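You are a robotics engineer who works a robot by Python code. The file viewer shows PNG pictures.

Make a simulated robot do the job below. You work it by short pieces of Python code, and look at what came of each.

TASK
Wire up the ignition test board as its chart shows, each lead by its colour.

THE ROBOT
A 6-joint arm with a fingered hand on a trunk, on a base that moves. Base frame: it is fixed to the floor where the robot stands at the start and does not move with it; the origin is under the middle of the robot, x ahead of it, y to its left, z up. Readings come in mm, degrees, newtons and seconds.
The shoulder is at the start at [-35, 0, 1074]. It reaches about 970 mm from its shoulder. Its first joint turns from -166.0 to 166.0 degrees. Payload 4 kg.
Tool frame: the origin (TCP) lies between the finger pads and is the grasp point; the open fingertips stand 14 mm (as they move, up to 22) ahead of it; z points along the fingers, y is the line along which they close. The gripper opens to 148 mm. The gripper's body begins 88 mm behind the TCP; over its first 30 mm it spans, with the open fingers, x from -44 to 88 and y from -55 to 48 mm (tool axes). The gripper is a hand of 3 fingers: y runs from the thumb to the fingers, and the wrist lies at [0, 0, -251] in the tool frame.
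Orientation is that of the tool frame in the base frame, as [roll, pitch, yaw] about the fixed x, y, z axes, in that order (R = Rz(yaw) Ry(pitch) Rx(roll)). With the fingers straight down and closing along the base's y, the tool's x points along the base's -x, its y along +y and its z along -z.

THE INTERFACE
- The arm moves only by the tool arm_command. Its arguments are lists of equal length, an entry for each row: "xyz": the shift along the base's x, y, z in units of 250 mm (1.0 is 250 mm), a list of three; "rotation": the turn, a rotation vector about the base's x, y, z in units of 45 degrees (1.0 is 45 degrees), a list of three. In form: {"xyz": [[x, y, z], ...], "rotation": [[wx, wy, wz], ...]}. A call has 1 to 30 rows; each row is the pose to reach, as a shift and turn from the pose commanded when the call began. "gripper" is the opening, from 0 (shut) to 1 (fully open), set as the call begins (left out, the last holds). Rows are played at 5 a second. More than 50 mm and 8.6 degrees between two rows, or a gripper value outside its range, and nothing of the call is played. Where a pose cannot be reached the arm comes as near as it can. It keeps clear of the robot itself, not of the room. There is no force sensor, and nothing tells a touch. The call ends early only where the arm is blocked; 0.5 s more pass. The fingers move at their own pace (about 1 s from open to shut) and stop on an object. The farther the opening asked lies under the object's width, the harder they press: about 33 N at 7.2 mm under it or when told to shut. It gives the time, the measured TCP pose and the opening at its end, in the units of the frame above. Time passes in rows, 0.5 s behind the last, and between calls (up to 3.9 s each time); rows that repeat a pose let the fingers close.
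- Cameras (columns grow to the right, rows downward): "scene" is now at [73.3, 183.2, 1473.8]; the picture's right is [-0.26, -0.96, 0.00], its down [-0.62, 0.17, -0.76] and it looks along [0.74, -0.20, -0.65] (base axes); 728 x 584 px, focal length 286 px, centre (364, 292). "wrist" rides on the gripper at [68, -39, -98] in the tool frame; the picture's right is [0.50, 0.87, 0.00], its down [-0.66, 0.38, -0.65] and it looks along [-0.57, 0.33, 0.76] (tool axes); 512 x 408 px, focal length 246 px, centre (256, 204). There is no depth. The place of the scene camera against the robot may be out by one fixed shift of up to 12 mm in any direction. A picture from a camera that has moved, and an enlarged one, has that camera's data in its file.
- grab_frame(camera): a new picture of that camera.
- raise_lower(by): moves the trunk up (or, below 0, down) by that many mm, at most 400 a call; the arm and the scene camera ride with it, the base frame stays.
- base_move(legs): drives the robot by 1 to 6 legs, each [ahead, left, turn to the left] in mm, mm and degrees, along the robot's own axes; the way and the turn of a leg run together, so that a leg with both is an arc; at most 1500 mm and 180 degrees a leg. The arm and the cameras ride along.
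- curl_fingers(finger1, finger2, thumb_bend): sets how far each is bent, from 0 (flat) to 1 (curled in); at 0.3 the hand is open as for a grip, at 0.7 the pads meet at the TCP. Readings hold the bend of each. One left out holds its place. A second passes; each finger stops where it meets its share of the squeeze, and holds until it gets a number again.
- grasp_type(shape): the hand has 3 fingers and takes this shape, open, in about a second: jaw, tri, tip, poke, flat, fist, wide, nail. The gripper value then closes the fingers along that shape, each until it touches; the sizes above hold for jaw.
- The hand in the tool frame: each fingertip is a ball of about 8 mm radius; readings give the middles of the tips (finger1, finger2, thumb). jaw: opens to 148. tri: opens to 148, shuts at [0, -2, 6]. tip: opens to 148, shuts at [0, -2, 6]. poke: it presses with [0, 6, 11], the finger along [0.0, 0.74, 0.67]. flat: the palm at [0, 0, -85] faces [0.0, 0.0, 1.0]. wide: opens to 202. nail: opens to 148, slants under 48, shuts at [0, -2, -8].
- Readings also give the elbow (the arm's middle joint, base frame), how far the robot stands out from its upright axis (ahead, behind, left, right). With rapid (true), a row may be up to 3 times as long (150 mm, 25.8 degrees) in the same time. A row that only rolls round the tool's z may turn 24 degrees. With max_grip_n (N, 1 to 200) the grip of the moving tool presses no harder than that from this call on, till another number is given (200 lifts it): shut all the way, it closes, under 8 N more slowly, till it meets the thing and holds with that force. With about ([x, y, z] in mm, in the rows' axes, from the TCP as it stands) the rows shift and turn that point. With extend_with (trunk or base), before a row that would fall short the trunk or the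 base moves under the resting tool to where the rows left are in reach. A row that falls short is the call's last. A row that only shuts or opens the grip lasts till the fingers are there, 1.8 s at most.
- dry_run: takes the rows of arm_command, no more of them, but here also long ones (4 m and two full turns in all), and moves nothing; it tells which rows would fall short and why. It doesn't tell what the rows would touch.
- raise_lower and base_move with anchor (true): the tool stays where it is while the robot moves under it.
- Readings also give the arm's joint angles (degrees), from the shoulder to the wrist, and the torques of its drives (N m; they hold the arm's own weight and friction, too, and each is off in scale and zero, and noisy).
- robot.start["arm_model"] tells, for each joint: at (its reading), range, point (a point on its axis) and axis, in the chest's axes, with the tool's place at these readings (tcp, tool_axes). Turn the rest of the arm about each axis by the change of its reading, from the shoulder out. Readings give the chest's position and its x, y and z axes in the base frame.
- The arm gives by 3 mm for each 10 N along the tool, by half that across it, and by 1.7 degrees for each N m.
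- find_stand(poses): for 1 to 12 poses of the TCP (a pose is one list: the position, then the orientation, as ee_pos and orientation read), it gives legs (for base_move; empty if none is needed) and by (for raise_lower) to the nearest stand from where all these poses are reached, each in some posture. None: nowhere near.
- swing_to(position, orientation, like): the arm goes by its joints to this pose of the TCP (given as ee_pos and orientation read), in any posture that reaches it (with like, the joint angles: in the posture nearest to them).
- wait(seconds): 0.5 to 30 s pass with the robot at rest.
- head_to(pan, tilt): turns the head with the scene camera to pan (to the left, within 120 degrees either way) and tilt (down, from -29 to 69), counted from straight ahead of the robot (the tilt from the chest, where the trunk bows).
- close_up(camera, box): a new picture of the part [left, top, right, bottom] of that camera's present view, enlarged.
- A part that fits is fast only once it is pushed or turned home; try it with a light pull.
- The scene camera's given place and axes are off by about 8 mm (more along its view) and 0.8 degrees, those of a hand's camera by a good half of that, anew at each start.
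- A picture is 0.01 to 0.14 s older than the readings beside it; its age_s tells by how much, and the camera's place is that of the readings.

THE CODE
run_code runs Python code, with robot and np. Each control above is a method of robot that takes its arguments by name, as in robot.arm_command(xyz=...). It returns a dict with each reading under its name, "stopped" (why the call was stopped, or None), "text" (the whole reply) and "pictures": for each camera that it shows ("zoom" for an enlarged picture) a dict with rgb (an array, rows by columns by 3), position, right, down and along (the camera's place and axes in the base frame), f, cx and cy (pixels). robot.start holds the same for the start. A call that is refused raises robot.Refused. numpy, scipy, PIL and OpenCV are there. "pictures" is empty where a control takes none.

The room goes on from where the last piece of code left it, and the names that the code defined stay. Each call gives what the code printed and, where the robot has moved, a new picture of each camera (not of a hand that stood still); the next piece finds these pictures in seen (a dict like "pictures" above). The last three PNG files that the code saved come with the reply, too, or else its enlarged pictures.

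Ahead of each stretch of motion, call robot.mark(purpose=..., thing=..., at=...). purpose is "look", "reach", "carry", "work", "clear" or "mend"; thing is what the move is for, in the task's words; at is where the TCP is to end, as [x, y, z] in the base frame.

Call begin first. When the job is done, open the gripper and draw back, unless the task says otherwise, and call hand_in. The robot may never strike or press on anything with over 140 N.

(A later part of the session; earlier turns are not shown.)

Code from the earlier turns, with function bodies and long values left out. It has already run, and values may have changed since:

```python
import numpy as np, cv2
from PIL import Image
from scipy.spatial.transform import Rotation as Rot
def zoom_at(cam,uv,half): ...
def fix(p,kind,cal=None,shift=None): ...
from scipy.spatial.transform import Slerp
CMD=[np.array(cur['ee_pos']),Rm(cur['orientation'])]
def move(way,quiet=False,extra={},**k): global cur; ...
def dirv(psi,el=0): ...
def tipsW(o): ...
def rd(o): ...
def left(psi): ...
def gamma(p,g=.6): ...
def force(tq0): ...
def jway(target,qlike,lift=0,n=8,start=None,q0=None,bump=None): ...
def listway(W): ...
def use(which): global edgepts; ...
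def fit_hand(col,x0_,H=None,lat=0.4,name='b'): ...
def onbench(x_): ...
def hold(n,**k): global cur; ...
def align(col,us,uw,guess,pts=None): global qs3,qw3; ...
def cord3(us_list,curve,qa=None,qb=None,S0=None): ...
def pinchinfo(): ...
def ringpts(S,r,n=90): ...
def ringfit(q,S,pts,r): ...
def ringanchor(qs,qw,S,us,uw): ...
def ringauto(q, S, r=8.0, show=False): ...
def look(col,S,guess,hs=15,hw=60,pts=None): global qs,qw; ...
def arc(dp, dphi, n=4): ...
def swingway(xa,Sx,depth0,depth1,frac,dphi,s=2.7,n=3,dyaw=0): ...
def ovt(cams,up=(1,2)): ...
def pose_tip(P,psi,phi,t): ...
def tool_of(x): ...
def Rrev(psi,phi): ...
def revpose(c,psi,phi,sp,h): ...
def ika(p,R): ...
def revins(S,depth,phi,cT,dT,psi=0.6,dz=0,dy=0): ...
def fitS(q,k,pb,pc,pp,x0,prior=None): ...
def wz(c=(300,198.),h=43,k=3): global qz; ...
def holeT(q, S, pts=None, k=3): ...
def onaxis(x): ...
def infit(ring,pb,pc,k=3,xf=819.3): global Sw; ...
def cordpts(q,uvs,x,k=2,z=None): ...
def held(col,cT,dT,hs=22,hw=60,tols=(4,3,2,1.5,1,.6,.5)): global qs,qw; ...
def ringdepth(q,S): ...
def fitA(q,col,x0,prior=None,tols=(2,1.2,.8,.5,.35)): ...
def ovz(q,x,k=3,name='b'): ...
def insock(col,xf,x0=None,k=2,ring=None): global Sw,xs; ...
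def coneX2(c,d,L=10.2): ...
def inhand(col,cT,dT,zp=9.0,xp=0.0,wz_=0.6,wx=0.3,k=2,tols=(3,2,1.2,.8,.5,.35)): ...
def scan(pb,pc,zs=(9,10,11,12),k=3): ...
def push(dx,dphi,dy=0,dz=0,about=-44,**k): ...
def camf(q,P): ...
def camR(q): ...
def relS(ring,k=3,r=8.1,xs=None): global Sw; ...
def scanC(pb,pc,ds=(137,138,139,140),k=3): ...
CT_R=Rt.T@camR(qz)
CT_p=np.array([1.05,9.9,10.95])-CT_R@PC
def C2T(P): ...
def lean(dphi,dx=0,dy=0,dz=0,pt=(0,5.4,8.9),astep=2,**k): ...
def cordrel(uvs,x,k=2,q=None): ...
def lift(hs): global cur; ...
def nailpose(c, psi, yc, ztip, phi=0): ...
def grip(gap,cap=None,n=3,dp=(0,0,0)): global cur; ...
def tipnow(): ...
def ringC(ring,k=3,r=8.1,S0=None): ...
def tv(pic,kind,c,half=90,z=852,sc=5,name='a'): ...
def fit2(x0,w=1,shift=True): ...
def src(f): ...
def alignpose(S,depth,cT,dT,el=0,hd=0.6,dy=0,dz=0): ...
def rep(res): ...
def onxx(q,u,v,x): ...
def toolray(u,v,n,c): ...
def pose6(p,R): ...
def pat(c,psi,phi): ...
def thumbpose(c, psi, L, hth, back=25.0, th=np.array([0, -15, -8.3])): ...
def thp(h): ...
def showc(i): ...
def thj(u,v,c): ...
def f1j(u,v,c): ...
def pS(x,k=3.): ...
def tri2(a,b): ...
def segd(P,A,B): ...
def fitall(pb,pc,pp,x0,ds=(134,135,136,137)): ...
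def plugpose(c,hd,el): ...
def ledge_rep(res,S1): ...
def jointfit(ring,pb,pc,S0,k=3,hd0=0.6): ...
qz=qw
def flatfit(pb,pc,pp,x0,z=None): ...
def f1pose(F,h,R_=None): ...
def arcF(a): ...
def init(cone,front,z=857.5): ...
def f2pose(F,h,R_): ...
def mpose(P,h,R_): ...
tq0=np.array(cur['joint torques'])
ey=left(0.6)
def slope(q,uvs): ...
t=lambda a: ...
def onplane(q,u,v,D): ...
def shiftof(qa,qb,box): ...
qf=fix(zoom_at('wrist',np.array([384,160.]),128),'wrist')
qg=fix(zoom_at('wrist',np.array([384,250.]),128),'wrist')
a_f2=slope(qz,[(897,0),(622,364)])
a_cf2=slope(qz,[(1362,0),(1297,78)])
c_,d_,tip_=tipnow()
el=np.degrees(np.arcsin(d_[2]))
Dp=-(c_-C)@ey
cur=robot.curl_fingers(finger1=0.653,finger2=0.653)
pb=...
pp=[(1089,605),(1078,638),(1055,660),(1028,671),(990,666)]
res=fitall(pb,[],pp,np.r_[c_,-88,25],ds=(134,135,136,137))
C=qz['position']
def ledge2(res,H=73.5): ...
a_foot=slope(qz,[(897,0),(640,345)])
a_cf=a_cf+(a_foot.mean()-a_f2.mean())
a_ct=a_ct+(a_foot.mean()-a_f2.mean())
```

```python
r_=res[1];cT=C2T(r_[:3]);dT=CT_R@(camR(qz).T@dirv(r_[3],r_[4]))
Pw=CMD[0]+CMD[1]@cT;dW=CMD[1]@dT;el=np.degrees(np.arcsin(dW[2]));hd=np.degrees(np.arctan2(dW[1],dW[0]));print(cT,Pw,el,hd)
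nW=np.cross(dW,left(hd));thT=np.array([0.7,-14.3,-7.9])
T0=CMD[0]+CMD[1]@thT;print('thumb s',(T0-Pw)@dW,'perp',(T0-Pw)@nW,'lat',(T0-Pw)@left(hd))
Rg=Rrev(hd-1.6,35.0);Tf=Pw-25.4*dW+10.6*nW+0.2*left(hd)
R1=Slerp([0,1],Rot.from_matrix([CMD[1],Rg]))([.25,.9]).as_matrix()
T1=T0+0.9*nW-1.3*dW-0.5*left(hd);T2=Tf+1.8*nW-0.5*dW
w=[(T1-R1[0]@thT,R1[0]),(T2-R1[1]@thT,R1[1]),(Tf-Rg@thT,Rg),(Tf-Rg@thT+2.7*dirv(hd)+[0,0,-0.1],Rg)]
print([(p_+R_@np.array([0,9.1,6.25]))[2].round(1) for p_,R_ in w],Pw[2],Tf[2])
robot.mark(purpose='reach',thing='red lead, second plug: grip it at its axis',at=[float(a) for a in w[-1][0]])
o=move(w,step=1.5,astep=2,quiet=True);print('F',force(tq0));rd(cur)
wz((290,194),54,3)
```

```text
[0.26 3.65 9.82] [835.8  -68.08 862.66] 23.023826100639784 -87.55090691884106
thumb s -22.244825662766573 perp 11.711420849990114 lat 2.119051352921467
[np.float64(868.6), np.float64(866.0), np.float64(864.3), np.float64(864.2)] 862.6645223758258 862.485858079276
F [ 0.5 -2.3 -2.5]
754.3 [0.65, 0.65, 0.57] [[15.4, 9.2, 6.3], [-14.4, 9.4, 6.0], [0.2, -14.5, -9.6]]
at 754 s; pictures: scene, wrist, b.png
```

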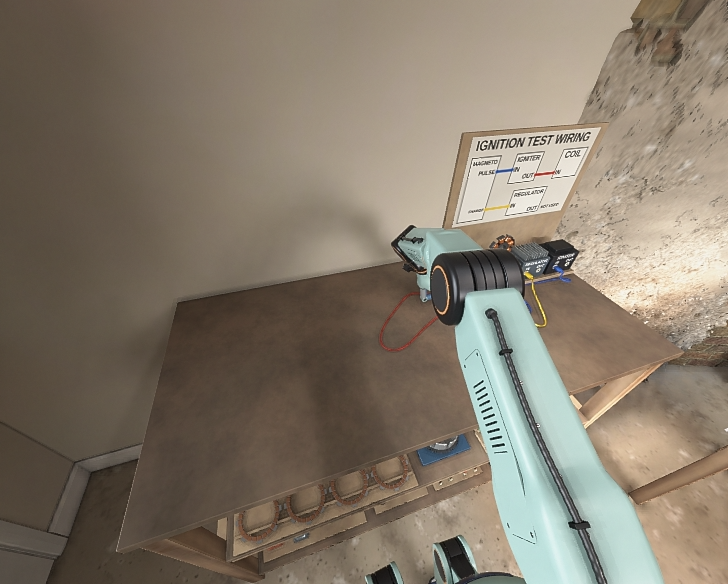

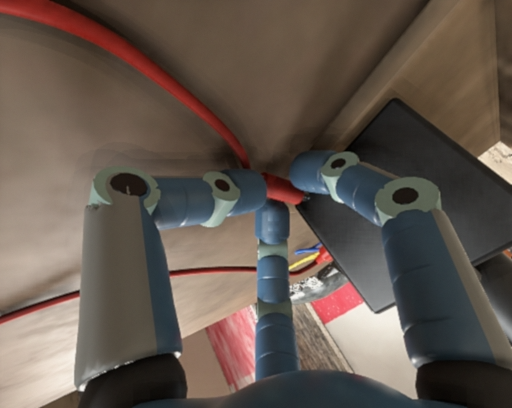

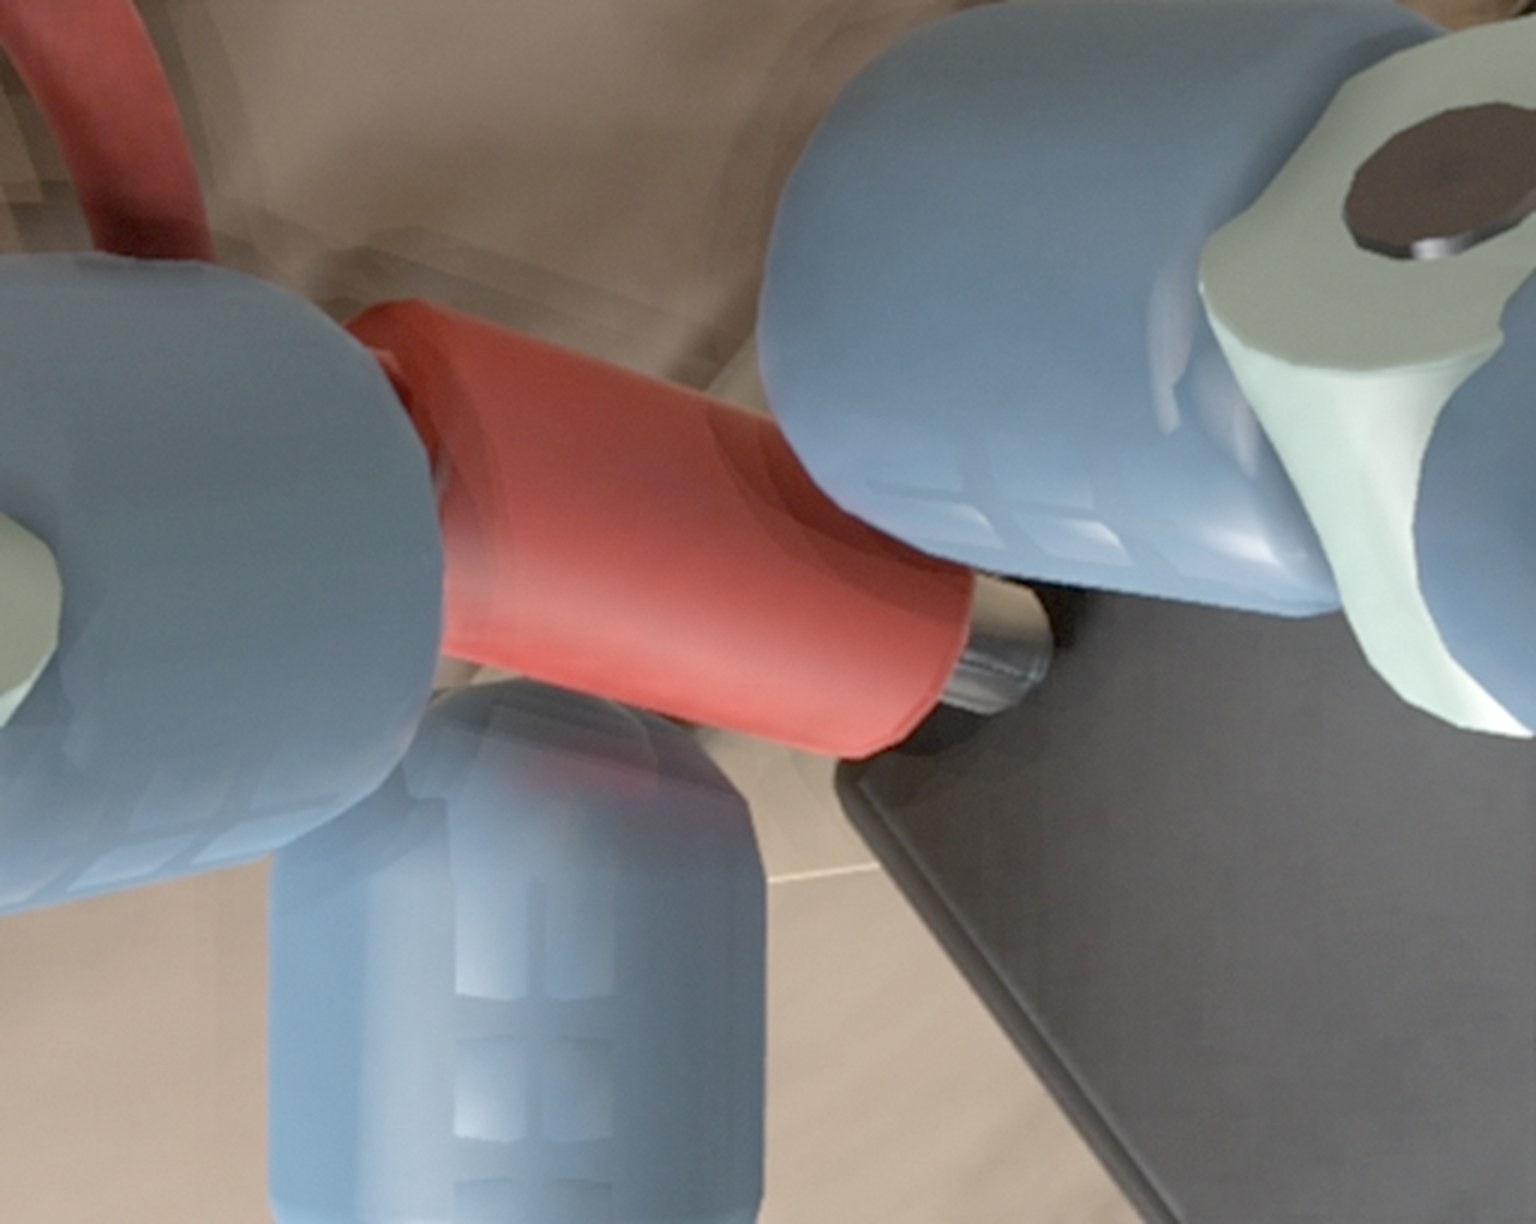

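```python
pb=[(350,321),(378,304),(415,298),(490,323),(580,355),(680,389),(765,419),(974,585),(964,645),(940,702),(902,742),(862,759),(825,755),(740,733),(640,706),(550,682),(460,658)]
pp=[(1030,592),(1048,620),(1053,655),(1040,686),(1015,706),(990,714),(955,709)]
res=fitall(pb,[],pp,np.r_[833,-70,863,-88,25],ds=(134,135,136,137))
for r_ in res[:2]:
  T=C2T(r_[:3]);dT_=CT_R@(camR(qz).T@dirv(r_[3],r_[4]));print('CMD frame',CMD[0]+CMD[1]@T)
  for i in range(3):
    v=np.array(cur['fingertips'][i])+[1.3,0,0]-T;s_=v@dT_;print(i,s_.round(1),(v-s_*dT_).round(1))
qf=fix(zoom_at('wrist',np.array([384,160.]),128),'wrist');Image.fromarray(gamma(qf)).resize((1536,1224),Image.LANCZOS).save('a.png')
qg=fix(zoom_at('wrist',np.array([384,250.]),128),'wrist');Image.fromarray(gamma(qg)).resize((1536,1224),Image.LANCZOS).save('c.png')
```

```text
None 7 [833.  -68.2 861.7 -89.7  19.9] 0.232 depth 134.3 tool [1.6 4.  7.6] yaw -0.4 pitch 15.3 z@y6 8.2 tip [833.1 -89.1 869.3]
None 0 [832.6 -68.9 861.4 -89.2  20.6] 0.06 depth 135.2 tool [1.2 4.4 8.4] yaw 0.1 pitch 14.6 z@y6 8.8 tip [832.9 -89.7 869.2]
134 0 [833.2 -68.  861.9 -90.   19.2] 0.068 depth 134.0 tool [1.7 3.9 7.4] yaw -0.7 pitch 16.0 z@y6 8.0 tip [833.2 -89.  869.2]
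135 0 [832.7 -68.8 861.4 -89.3  20.4] 0.058 depth 135.0 tool [1.2 4.3 8.2] yaw -0.1 pitch 14.8 z@y6 8.7 tip [833.  -89.6 869.2]
136 0 [832.3 -69.5 861.  -88.6  21.6] 0.064 depth 136.0 tool [0.8 4.7 9. ] yaw 0.6 pitch 13.6 z@y6 9.4 tip [832.8 -90.2 869.2]
137 0 [831.8 -70.3 860.6 -87.9  22.8] 0.082 depth 137.0 tool [0.3 5.  9.8] yaw 1.3 pitch 12.4 z@y6 10.0 tip [832.6 -90.8 869.2]
CMD frame [836.15 -67.17 860.15]
0 4.5 [15.2  0.8 -2.5]
1 4.9 [-14.6   0.7  -2.9]
2 -22.4 [ -0.2   3.1 -11.4]
CMD frame [835.76 -67.88 859.76]
0 4.2 [15.5  0.8 -3.1]
1 4.3 [-14.3   0.9  -3.4]
2 -22.8 [  0.4   3.2 -12.2]
at 754 s; pictures: a.png, c.png
```

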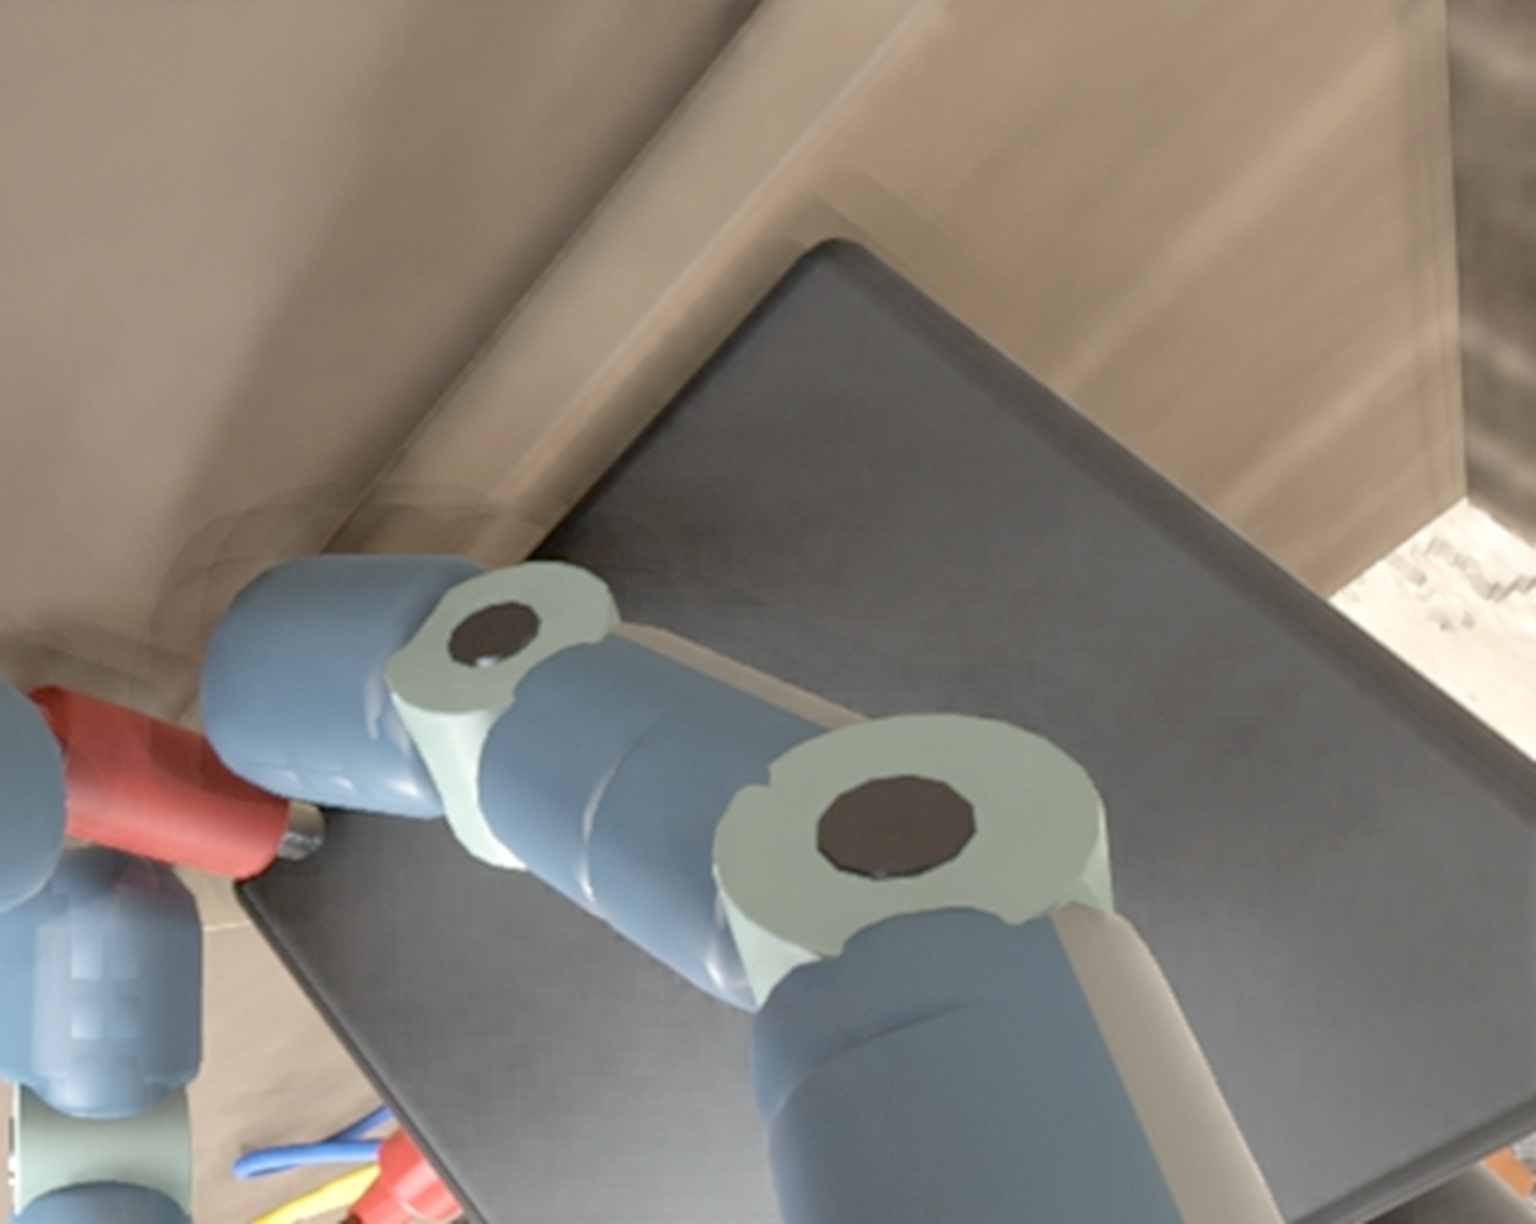

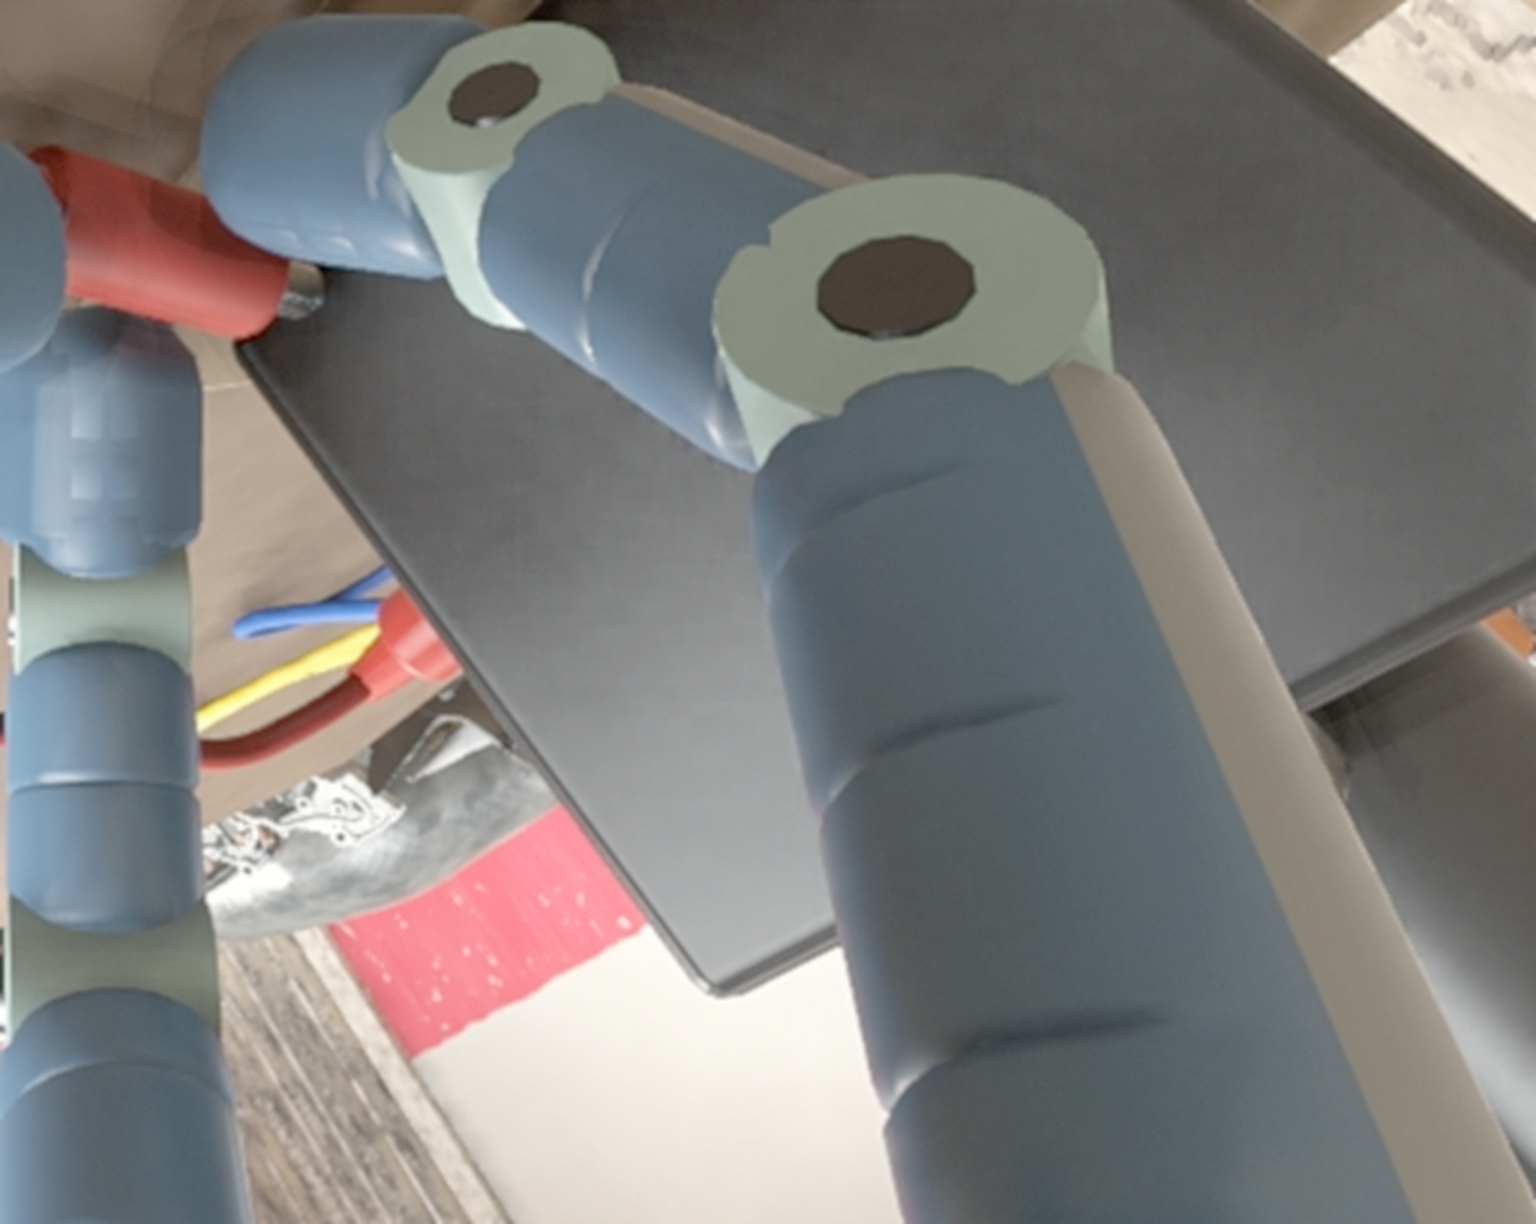

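```python
a_foot=slope(qf,[(770,0),(540,280),(325,548)]);a_cf=slope(qf,[(805,256),(660,418),(530,556)]);a_ct=slope(qg,[(1536,592),(1420,657),(1305,715),(835,945)])
print(a_foot,a_cf,a_ct);C=qz['position']
for H in (73.5,74.5,75.5):
    D=H/(t(a_ct.mean())-t(a_cf.mean()));zl=C[2]+D*t(a_cf.mean());De=(zl-12-C[2])/t(a_foot.mean())
    for r_ in (res[1],res[4]):
        Dp=-(r_[:3]-C)@ey;print(H,'to face',(D-Dp).round(1),'to edge',(De-Dp).round(1),'h',(r_[2]-zl+12).round(1),'expected h',(2.25+23.2*np.sin(np.radians(r_[4]))).round(1))
print(CMD[0]-cur['ee_pos'])
```

```text
[-29.36 -29.39 -29.28] [-23.31 -23.2  -23.27] [8.42 8.56 8.57 8.41]
73.5 to face 21.7 to edge 13.1 h 8.7 expected h 10.4
73.5 to face 21.0 to edge 12.5 h 8.3 expected h 10.8
74.5 to face 23.4 to edge 14.5 h 9.4 expected h 10.4
74.5 to face 22.8 to edge 13.8 h 9.1 expected h 10.8
75.5 to face 25.1 to edge 15.8 h 10.2 expected h 10.4
75.5 to face 24.5 to edge 15.1 h 9.8 expected h 10.8
[ 3.78  1.18 -1.28]
at 754 s; pictures: none, as the robot has not moved
```

```python
cpt=np.array([1.4,-16.5,-0.5]);Pc=CMD[0]+CMD[1]@cpt
Rg=Rrev(-89.3,31.3);pg=Pc-Rg@cpt+1.2*ey+[0,0,0.6]
robot.mark(purpose='mend',thing='red lead, second plug: put its body back on the ledge',at=[float(a) for a in pg])
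o=move([(pg,Rg)],step=1.2,astep=1.9,quiet=True);print('F',force(tq0),tipsW(cur)[:,2]-851.5);rd(cur)
cur=robot.curl_fingers(finger1=0.684,finger2=0.684);rd(cur);print('F',force(tq0),cur['ee_pos'])
wz((286,194),54,3)
```

```text
F [ 0.5 -1.7 -2.3] [12.17 12.43 12.29]
755.3 [0.65, 0.65, 0.57] [[15.4, 9.2, 6.3], [-14.4, 9.4, 6.0], [-0.7, -15.2, -8.8]]
756.5 [0.67, 0.68, 0.57] [[12.5, 3.5, 5.2], [-10.5, 4.0, 5.8], [0.4, -15.0, -8.1]]
F [ 1.1 -0.8 -4.4] [831.9, -61.9, 865.2]
at 756 s; pictures: scene, wrist, b.png
```

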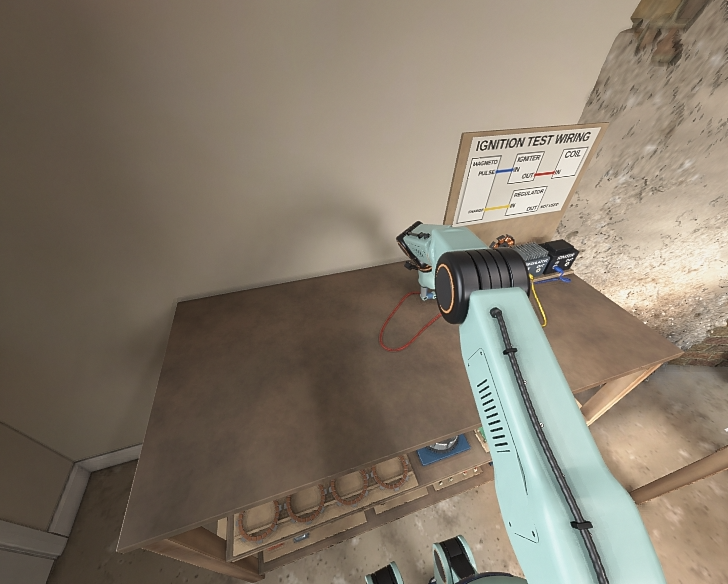

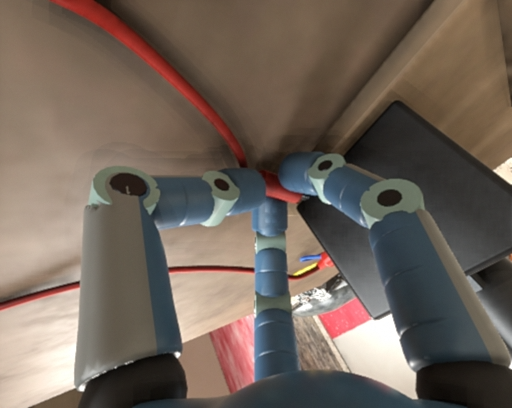

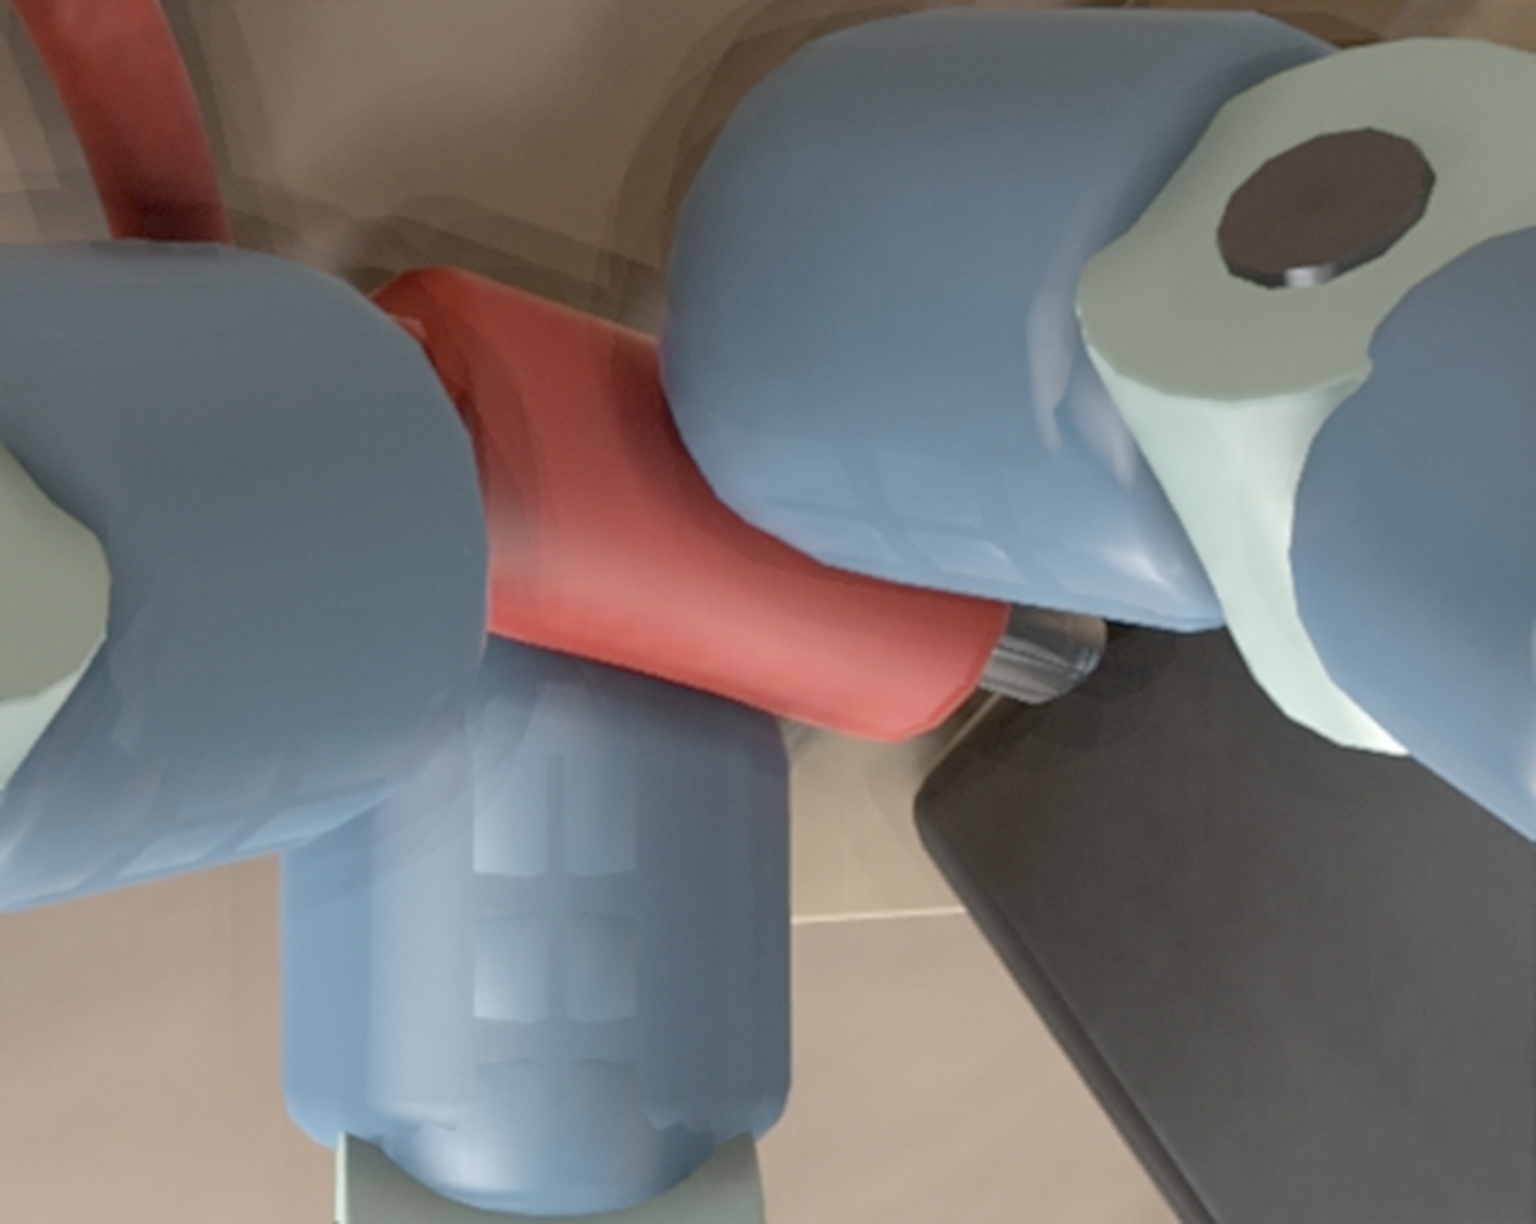

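```python
pb=[(378,290),(410,270),(445,266),(510,285),(580,311),(645,335),(1006,612),(994,650),(970,695),(930,733),(890,742),(850,735),(780,715),(680,687),(590,660),(500,633)]
pp=[(1103,622),(1102,655),(1080,684),(1045,703),(1000,694)]
res=fitall(pb,[],pp,np.r_[833,-70,861,-88,20],ds=(135,136,137))
r_=res[1];cT=C2T(r_[:3]);dT=CT_R@(camR(qz).T@dirv(r_[3],r_[4]))
c0=CMD[0]+CMD[1]@cT;print(c0,CMD[0]-cur['ee_pos'])
pm,Rmm,v=plugpose(c0+[0,0.6,3.2],-89.4,r_[4]+1.5);ph,Rh,v=plugpose(c0+[0,0.3,6.6],-89.4,25.0);print(v)
o=move([(pm,Rmm),(ph,Rh)],step=1.8,astep=2.5,quiet=True);print('F',force(tq0),tipsW(cur)[:,2]-851.5);rd(cur)
wz((286,194),54,3)
```

```text
None 5 [833.4 -66.9 860.3 -89.3  19.5] 0.147 depth 134.4 tool [1.7 2.9 8.3] yaw 0.1 pitch 12.0 z@y6 9.0 tip [833.7 -87.8 867.7]
None 0 [834.1 -65.9 860.9 -89.5  17.7] 0.072 depth 133.0 tool [2.4 2.4 7.3] yaw -0.1 pitch 13.8 z@y6 8.2 tip [834.3 -87.1 867.7]
135 0 [833.2 -67.4 860.  -88.2  20.2] 0.091 depth 135.0 tool [1.5 3.1 8.9] yaw 1.1 pitch 11.3 z@y6 9.4 tip [833.8 -88.2 867.6]
136 0 [832.7 -68.1 859.5 -87.5  21.7] 0.113 depth 136.0 tool [1.  3.5 9.7] yaw 1.8 pitch 9.8 z@y6 10.1 tip [833.6 -88.7 867.7]
137 0 [832.3 -68.8 859.  -86.5  23.3] 0.138 depth 136.9 tool [ 0.5  3.9 10.4] yaw 2.7 pitch 8.1 z@y6 10.8 tip [833.5 -89.2 867.8]
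[836.88 -64.72 858.83] [ 2.54  3.02 -1.39]
[-89.26  38.77]
F [-0.  -0.3 -0.5] [17.99 19.76 15.87]
757.9 [0.67, 0.66, 0.57] [[10.4, 7.9, 7.5], [-12.2, 8.3, 5.5], [0.4, -15.0, -8.1]]
at 758 s; pictures: scene, wrist, b.png
```

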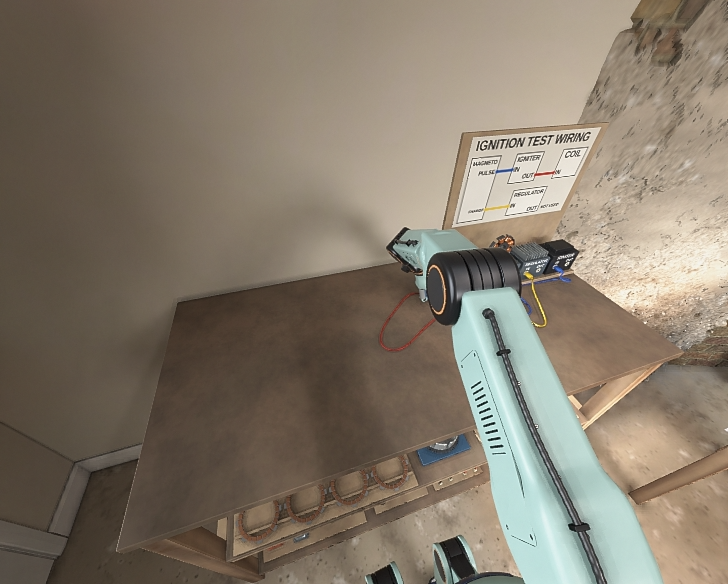

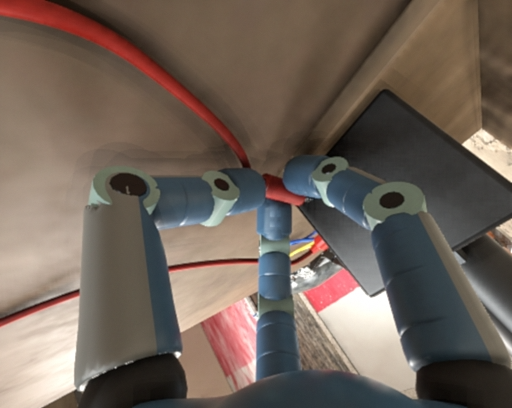

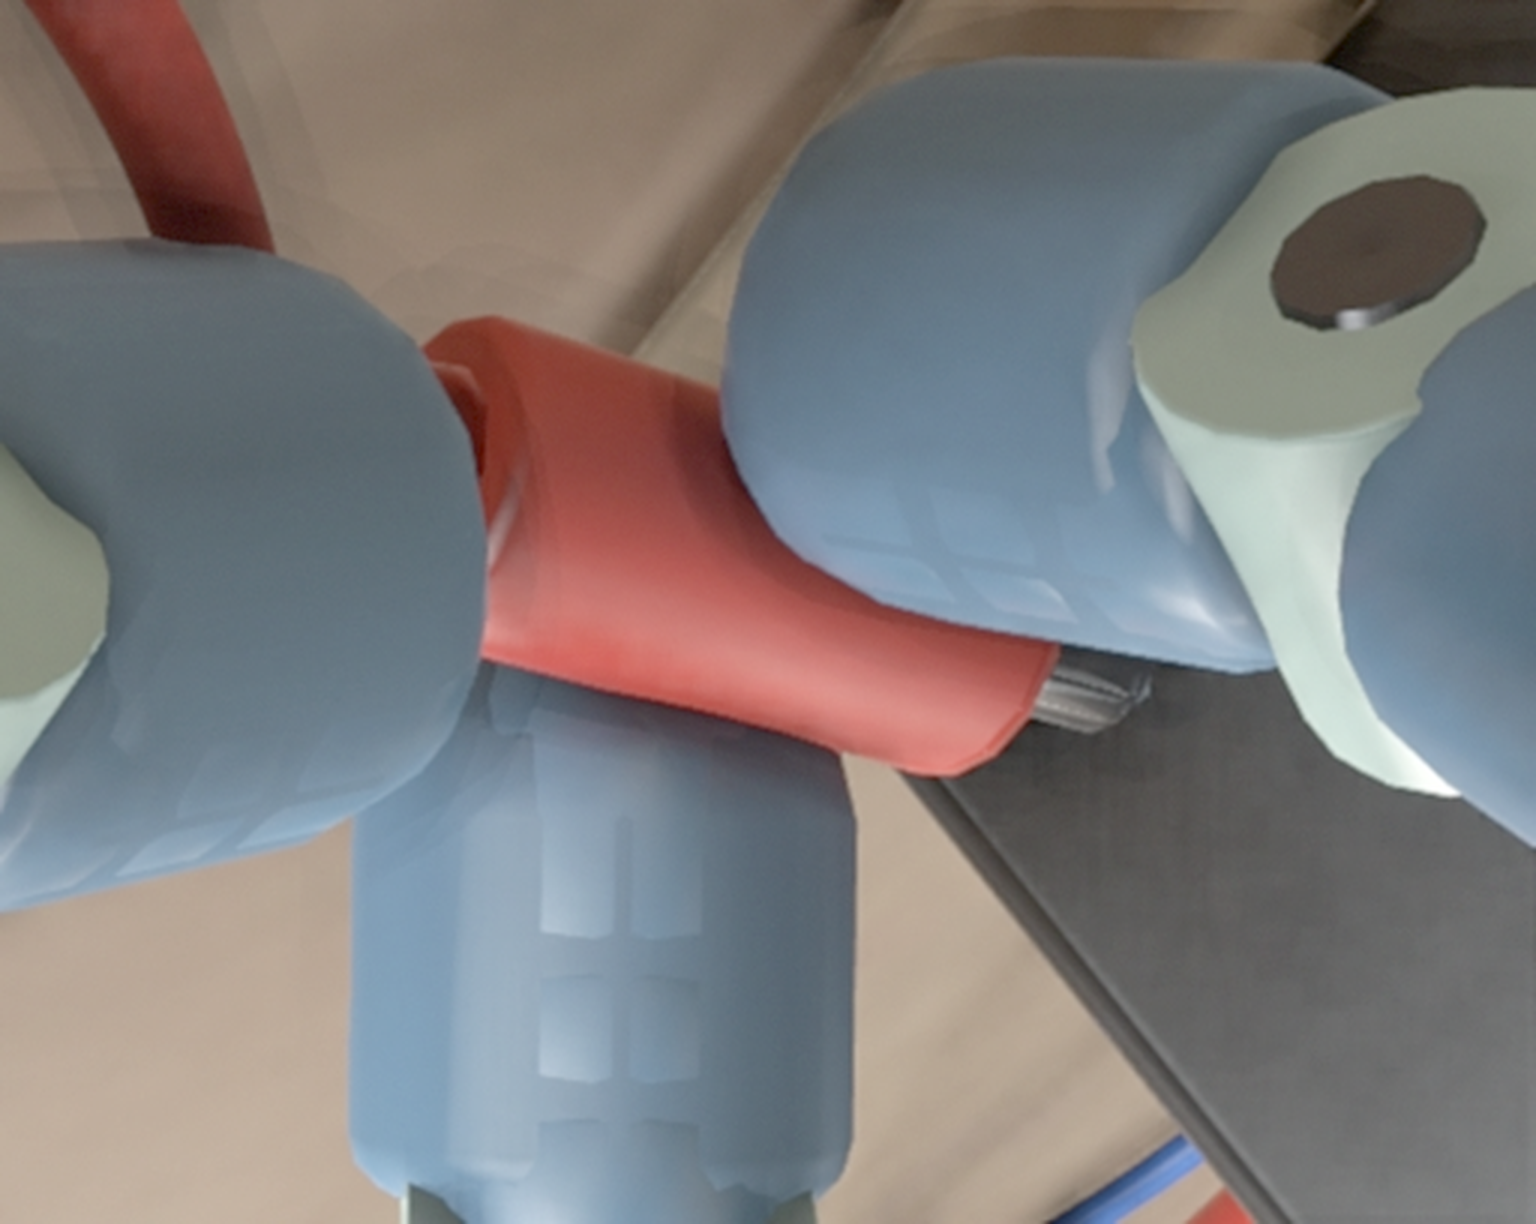

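```python
pb=[(428,343),(458,323),(497,316),(560,333),(640,360),(708,386),(1057,655),(1040,695),(1020,728),(990,758),(955,776),(920,774),(850,754),(740,723),(620,692),(500,660)]
pp=[(1151,682),(1142,705),(1118,726),(1090,735),(1050,727)]
res=fitall(pb,[],pp,np.r_[833,-68,866,-88,25],ds=(135,136,137))
for r_ in res[:2]:
  T=C2T(r_[:3]);dT_=CT_R@(camR(qz).T@dirv(r_[3],r_[4]));print('CMD frame',CMD[0]+CMD[1]@T)
  for i in range(3):
    v=np.array(cur['fingertips'][i])+[1.3,0,0]-T;s_=v@dT_;print(i,s_.round(1),(v-s_*dT_).round(1))
qg=fix(zoom_at('wrist',np.array([384,250.]),128),'wrist');Image.fromarray(gamma(qg)).resize((1536,1224),Image.LANCZOS).save('c.png')
print(slope(qz,[(903,0),(635,352)]),slope(qz,[(1376,0),(1318,65)]))
```

```text
None 5 [831.2 -70.8 867.  -88.6  26.4] 0.142 depth 136.4 tool [0.8 6.1 8.9] yaw 0.6 pitch 12.2 z@y6 8.9 tip [831.7 -90.7 876.9]
None 0 [831.7 -70.  867.4 -87.7  25.6] 0.051 depth 135.4 tool [1.3 5.7 8.2] yaw 1.5 pitch 13.0 z@y6 8.3 tip [832.5 -90.  877. ]
135 0 [831.9 -69.7 867.5 -87.9  25.1] 0.051 depth 135.0 tool [1.5 5.5 7.9] yaw 1.2 pitch 13.5 z@y6 8.0 tip [832.6 -89.8 876.9]
136 0 [831.4 -70.5 867.1 -87.2  26.4] 0.053 depth 136.0 tool [1.  5.9 8.6] yaw 1.9 pitch 12.2 z@y6 8.7 tip [832.4 -90.4 877. ]
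137 0 [831.  -71.3 866.7 -86.4  27.7] 0.071 depth 137.0 tool [0.5 6.3 9.4] yaw 2.6 pitch 10.9 z@y6 9.4 tip [832.2 -90.9 877.1]
CMD frame [835.31 -68.3  866.47]
0 1.6 [10.9  0.3 -1.7]
1 1.3 [-11.7   0.9  -3.7]
2 -24.2 [  1.2   2.6 -11.9]
CMD frame [835.81 -67.54 866.79]
0 2.2 [10.4  0.  -1.2]
1 1.6 [-12.2   1.   -3.1]
2 -23.8 [  1.    2.5 -11. ]
[-28.38 -28.31] [-22.44 -22.45]
at 758 s; pictures: c.png
```

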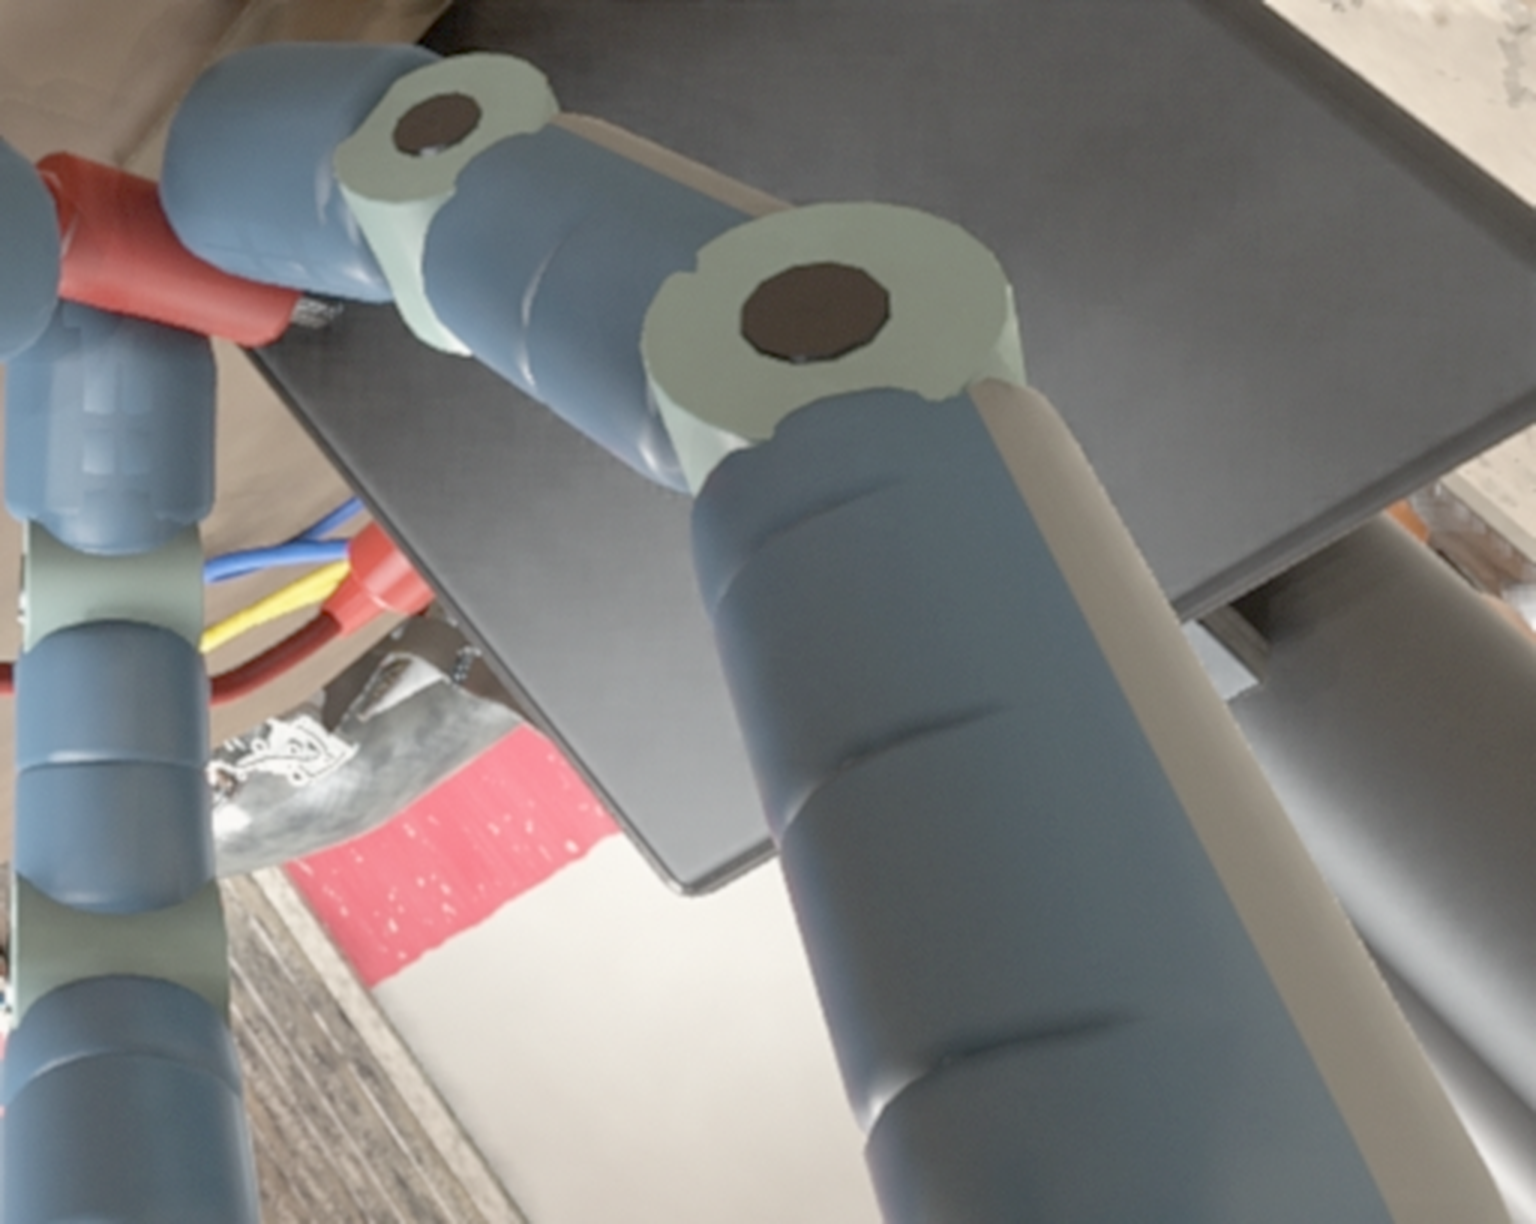

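```python
a_foot=slope(qz,[(903,0),(635,352)]);a_cf=slope(qz,[(1376,0),(1318,65)])+0.12;a_ct=slope(qg,[(1536,420),(1385,510),(1182,623),(775,858)]);print(a_ct)
C=qz['position'];H=74.3
def rel_ledge(r_):
    D=H/(t(a_ct.mean())-t(a_cf.mean()));zl=C[2]+D*t(a_cf.mean());De=(zl-12-C[2])/t(a_foot.mean());Dp=-(r_[:3]-C)@ey
    print('to face',(D-Dp).round(1),'to edge',(De-Dp).round(1),'h',(r_[2]-zl+12).round(1),'el',r_[4].round(1))
for r_ in (res[1],res[3]): rel_ledge(r_)
```

```text
[8.3  8.39 8.34 8.45]
to face 23.7 to edge 14.1 h 15.9 el 25.6
to face 23.2 to edge 13.6 h 15.7 el 26.4
at 758 s; pictures: none, as the robot has not moved
```

```python
r_=(res[1]+res[3])/2;PC=camf(qz,r_[:3]);DC=camR(qz).T@dirv(r_[3],r_[4]);cT=CT_p+CT_R@PC;dT=CT_R@DC
c0=CMD[0]+CMD[1]@cT;print(c0);qz_keep=qz;tq0=np.array(cur['joint torques'])
pl,Rl,v=plugpose(c0-2.6*ey+[0,0,-3.2],-89.0,26.8);print(v)
pm,Rmm,_=plugpose(c0-2.3*ey+[0,0,-0.9],-88.5,26.6)
o=move([(pm,Rmm),(pl,Rl)],step=1.4,quiet=True);print('F',force(tq0));rd(cur)
wz((286,194),54,3)
print('nose shift mm',shiftof(qz_keep,qz,(860,690,1060,800)),'rear',shiftof(qz_keep,qz,(440,290,680,400)))
qg=fix(zoom_at('wrist',np.array([384,250.]),128),'wrist');Image.fromarray(gamma(qg)).resize((1536,1224),Image.LANCZOS).save('c.png')
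```

```text
[835.68 -67.77 866.68]
[-90.82  39.4 ]
F [ 0.2 -1.3 -0.3]
759.3 [0.67, 0.67, 0.57] [[11.6, 6.8, 7.3], [-12.2, 8.3, 5.5], [0.4, -15.0, -8.1]]
nose shift mm [-0.33 -0.01] rear [-0.32 -0.19]
at 759 s; pictures: scene, wrist, b.png, c.png
```

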